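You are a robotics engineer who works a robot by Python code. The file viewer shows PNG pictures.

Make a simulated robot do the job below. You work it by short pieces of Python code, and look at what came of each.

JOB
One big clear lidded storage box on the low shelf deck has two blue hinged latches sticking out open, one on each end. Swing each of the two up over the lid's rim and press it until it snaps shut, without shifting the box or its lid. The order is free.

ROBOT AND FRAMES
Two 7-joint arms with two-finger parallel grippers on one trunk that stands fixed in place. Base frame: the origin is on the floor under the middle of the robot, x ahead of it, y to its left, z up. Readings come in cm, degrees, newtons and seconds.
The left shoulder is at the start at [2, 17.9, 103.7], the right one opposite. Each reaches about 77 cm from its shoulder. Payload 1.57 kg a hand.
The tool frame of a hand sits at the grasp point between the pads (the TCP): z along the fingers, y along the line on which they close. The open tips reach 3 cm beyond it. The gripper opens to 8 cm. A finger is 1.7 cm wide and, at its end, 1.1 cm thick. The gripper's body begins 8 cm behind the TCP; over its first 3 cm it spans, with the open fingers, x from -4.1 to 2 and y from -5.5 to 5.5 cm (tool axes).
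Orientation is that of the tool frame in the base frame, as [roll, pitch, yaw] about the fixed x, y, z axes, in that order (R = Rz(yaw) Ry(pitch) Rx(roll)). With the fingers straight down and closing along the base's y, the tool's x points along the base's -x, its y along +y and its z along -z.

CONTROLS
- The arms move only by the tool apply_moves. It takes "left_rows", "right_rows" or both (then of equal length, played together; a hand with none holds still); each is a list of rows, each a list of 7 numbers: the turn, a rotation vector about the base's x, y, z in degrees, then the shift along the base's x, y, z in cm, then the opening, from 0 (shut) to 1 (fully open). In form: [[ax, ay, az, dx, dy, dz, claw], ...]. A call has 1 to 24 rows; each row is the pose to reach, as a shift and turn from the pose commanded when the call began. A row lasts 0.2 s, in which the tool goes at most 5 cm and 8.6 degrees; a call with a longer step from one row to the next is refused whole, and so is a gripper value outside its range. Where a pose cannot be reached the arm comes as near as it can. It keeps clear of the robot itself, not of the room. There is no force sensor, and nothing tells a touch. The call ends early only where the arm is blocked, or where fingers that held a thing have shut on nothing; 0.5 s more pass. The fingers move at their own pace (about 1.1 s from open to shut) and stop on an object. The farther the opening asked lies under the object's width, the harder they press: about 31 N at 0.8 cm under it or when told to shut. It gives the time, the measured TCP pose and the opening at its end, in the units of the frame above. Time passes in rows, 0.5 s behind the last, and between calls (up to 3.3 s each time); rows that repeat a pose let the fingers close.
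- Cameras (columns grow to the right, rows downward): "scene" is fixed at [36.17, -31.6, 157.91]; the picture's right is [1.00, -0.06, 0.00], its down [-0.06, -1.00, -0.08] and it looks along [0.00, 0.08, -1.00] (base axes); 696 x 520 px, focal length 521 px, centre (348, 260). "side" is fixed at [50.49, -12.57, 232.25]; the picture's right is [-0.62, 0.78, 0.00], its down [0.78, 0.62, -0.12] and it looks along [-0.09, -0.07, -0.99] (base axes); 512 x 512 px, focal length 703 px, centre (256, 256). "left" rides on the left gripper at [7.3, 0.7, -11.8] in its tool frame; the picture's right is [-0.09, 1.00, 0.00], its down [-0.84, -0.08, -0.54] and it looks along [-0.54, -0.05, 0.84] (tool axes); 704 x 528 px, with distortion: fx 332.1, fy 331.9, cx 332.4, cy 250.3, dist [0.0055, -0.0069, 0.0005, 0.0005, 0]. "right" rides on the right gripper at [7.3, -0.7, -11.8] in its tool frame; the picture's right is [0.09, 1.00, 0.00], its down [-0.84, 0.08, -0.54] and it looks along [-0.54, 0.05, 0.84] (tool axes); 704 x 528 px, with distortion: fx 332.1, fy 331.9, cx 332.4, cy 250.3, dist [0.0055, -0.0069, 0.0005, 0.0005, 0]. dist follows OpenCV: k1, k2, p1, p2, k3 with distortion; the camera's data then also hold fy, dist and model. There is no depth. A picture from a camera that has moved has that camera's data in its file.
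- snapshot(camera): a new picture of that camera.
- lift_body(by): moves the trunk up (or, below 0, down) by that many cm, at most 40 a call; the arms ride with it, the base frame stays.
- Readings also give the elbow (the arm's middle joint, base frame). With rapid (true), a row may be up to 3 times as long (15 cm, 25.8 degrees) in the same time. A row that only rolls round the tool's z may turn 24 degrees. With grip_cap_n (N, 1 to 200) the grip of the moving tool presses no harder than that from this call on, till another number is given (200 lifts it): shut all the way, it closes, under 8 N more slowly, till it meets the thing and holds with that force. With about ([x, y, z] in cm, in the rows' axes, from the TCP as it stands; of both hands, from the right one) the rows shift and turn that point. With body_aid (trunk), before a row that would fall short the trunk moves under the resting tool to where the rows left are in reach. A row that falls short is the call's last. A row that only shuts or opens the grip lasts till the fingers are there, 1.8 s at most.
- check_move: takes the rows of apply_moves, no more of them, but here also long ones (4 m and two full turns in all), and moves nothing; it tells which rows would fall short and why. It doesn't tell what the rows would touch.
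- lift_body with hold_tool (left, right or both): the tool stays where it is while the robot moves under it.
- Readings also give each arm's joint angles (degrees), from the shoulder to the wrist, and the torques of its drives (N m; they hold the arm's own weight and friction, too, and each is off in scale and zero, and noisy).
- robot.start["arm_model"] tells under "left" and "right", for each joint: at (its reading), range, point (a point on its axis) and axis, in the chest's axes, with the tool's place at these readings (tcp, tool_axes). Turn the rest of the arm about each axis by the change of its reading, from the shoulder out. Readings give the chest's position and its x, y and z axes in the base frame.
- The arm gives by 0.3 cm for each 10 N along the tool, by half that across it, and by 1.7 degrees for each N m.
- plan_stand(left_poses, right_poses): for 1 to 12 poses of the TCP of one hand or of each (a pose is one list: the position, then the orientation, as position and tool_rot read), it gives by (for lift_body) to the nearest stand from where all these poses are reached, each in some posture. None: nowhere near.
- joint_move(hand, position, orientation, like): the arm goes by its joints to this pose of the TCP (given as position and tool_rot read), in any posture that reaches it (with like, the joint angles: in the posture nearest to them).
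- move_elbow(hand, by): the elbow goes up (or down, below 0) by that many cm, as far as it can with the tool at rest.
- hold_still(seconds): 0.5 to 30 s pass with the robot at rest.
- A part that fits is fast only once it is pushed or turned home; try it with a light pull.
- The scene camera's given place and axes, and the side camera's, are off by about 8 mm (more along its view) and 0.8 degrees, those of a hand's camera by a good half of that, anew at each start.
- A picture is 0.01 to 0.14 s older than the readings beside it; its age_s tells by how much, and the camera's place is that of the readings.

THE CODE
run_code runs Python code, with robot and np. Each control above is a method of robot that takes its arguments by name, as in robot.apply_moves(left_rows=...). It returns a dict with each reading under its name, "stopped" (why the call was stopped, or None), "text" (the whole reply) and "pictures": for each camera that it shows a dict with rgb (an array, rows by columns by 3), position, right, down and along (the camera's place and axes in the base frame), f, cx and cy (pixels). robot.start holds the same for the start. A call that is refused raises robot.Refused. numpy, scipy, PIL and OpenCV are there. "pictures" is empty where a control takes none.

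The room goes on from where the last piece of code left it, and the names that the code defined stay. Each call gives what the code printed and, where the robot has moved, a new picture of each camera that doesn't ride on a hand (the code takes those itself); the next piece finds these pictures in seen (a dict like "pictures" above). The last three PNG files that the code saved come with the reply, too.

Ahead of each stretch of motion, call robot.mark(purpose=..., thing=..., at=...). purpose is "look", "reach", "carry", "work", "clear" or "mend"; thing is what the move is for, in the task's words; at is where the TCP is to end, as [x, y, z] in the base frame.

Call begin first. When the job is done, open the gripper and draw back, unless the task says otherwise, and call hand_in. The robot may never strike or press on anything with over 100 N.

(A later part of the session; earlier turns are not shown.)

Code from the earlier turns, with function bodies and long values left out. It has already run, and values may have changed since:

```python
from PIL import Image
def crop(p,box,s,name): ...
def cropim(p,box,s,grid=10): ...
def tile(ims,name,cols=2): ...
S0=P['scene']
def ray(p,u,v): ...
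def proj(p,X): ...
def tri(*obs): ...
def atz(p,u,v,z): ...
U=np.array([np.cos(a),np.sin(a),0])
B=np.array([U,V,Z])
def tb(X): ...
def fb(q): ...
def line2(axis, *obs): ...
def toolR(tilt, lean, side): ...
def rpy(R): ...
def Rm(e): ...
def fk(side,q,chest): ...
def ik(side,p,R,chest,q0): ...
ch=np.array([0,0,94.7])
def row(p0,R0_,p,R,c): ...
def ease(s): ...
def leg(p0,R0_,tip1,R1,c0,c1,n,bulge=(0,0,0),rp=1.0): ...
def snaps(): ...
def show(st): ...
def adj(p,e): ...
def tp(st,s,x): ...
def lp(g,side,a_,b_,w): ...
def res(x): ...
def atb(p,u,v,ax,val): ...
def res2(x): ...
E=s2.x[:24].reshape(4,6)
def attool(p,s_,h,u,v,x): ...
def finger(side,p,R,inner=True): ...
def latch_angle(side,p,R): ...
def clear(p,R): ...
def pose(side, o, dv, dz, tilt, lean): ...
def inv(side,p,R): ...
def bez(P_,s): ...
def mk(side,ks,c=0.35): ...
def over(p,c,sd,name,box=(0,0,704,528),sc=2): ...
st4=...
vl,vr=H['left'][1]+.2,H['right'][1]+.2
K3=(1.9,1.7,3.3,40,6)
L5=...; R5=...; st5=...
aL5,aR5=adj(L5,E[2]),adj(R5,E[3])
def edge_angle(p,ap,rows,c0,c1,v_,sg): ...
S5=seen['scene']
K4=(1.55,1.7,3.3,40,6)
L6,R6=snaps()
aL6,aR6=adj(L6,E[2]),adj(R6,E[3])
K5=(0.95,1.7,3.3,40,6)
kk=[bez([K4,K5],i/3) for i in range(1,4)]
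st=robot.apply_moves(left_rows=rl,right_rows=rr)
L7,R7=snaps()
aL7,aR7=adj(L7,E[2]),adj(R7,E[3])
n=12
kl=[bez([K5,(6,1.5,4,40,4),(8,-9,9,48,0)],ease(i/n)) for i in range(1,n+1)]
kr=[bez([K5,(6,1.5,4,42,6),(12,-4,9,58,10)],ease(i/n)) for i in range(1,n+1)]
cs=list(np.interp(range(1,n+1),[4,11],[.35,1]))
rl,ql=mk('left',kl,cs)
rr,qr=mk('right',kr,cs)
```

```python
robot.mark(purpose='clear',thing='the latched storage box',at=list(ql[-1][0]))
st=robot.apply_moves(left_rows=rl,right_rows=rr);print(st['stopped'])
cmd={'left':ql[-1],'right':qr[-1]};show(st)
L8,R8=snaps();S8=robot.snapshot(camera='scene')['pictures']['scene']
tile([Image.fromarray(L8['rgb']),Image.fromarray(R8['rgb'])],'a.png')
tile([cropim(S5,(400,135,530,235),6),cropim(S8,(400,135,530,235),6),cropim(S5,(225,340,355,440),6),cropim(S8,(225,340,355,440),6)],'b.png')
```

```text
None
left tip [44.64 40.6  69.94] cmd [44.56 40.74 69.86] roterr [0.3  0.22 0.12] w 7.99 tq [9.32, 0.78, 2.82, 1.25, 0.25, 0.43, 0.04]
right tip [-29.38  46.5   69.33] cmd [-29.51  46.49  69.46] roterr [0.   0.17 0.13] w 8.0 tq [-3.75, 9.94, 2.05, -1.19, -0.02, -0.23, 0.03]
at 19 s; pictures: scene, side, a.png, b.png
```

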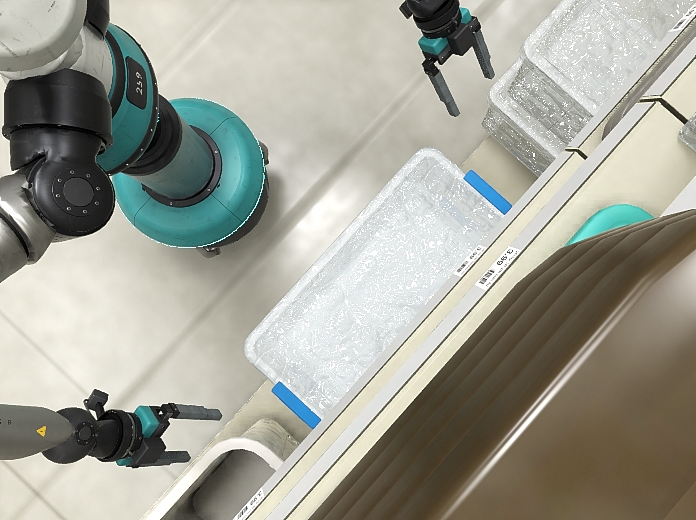

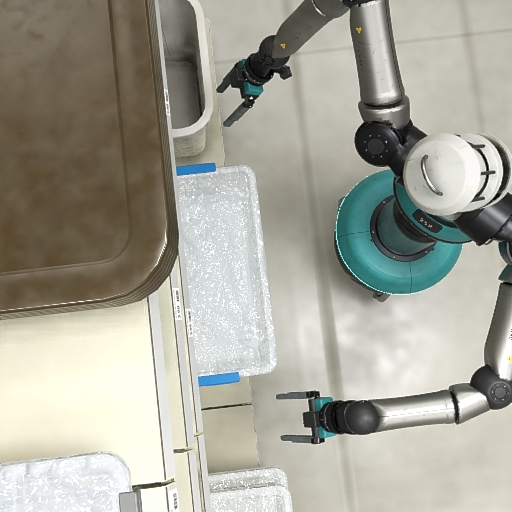

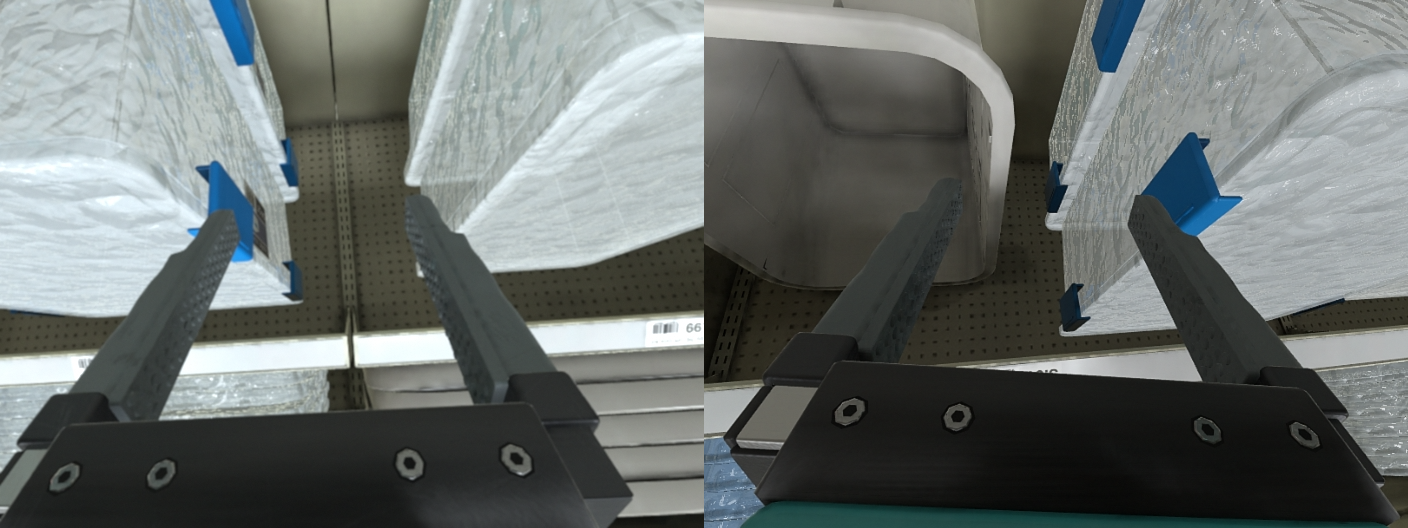

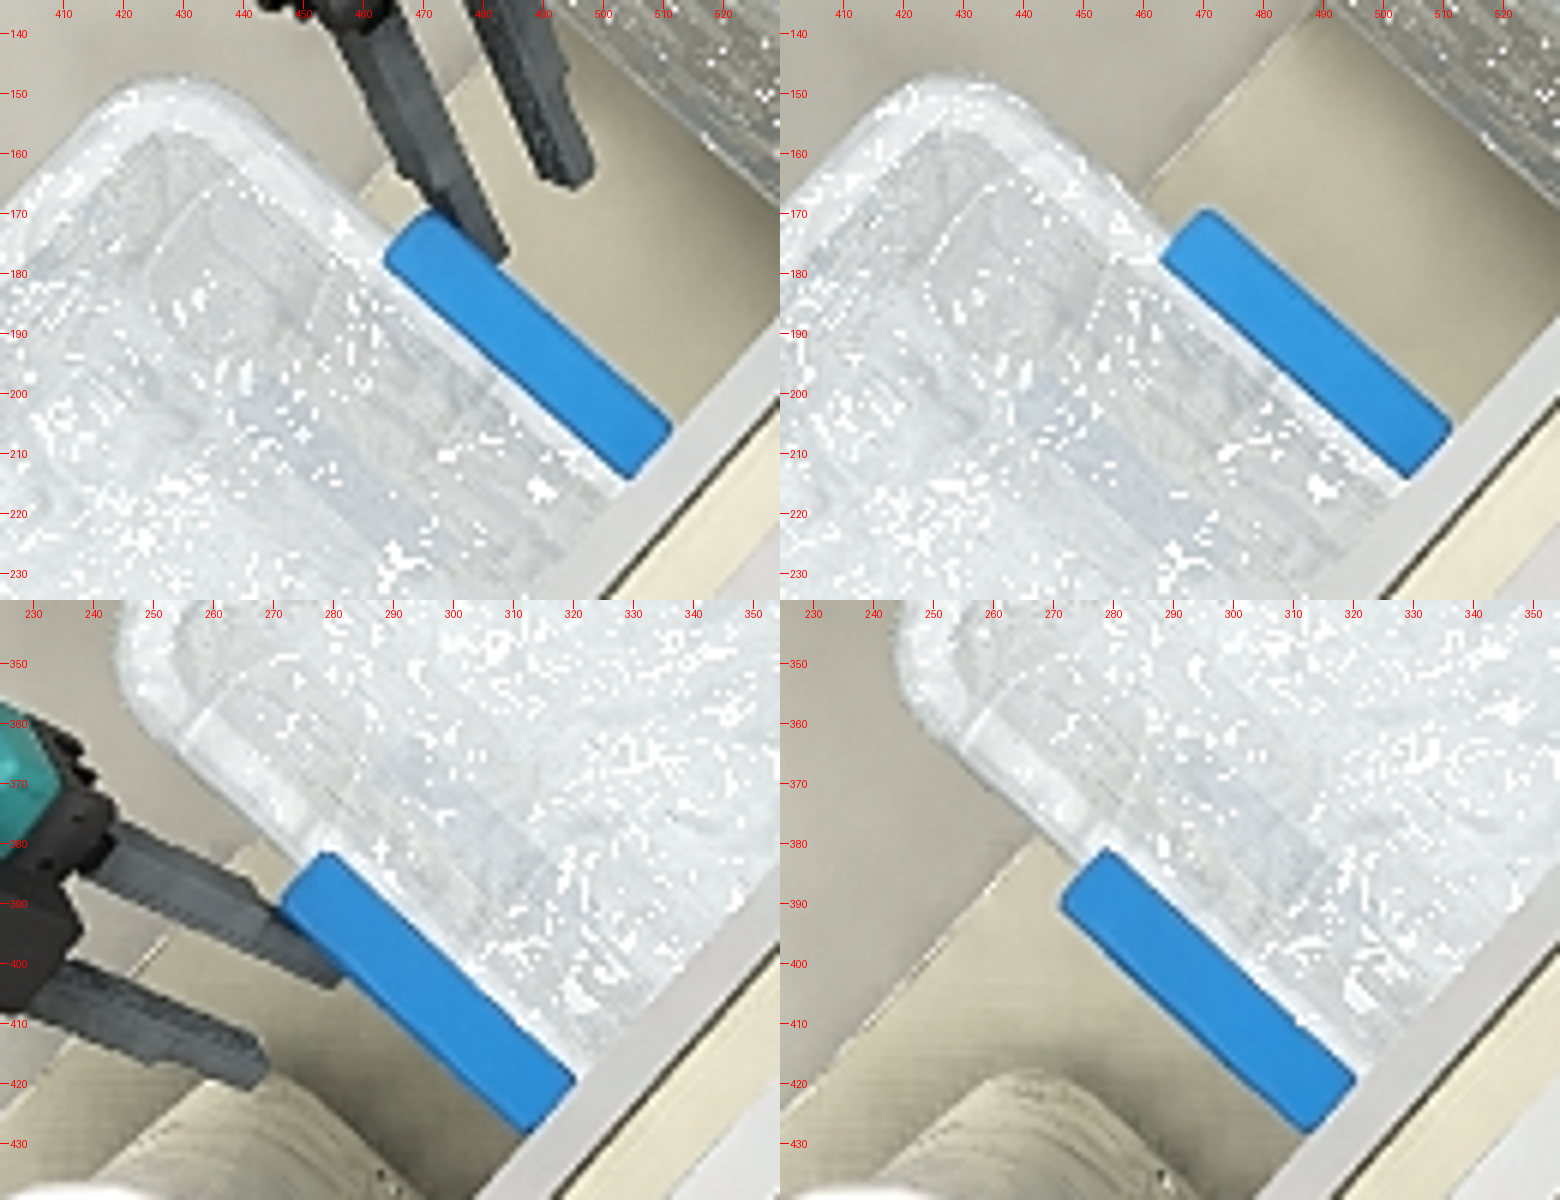

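Request:
hand_in()

```text
Handed in.
```

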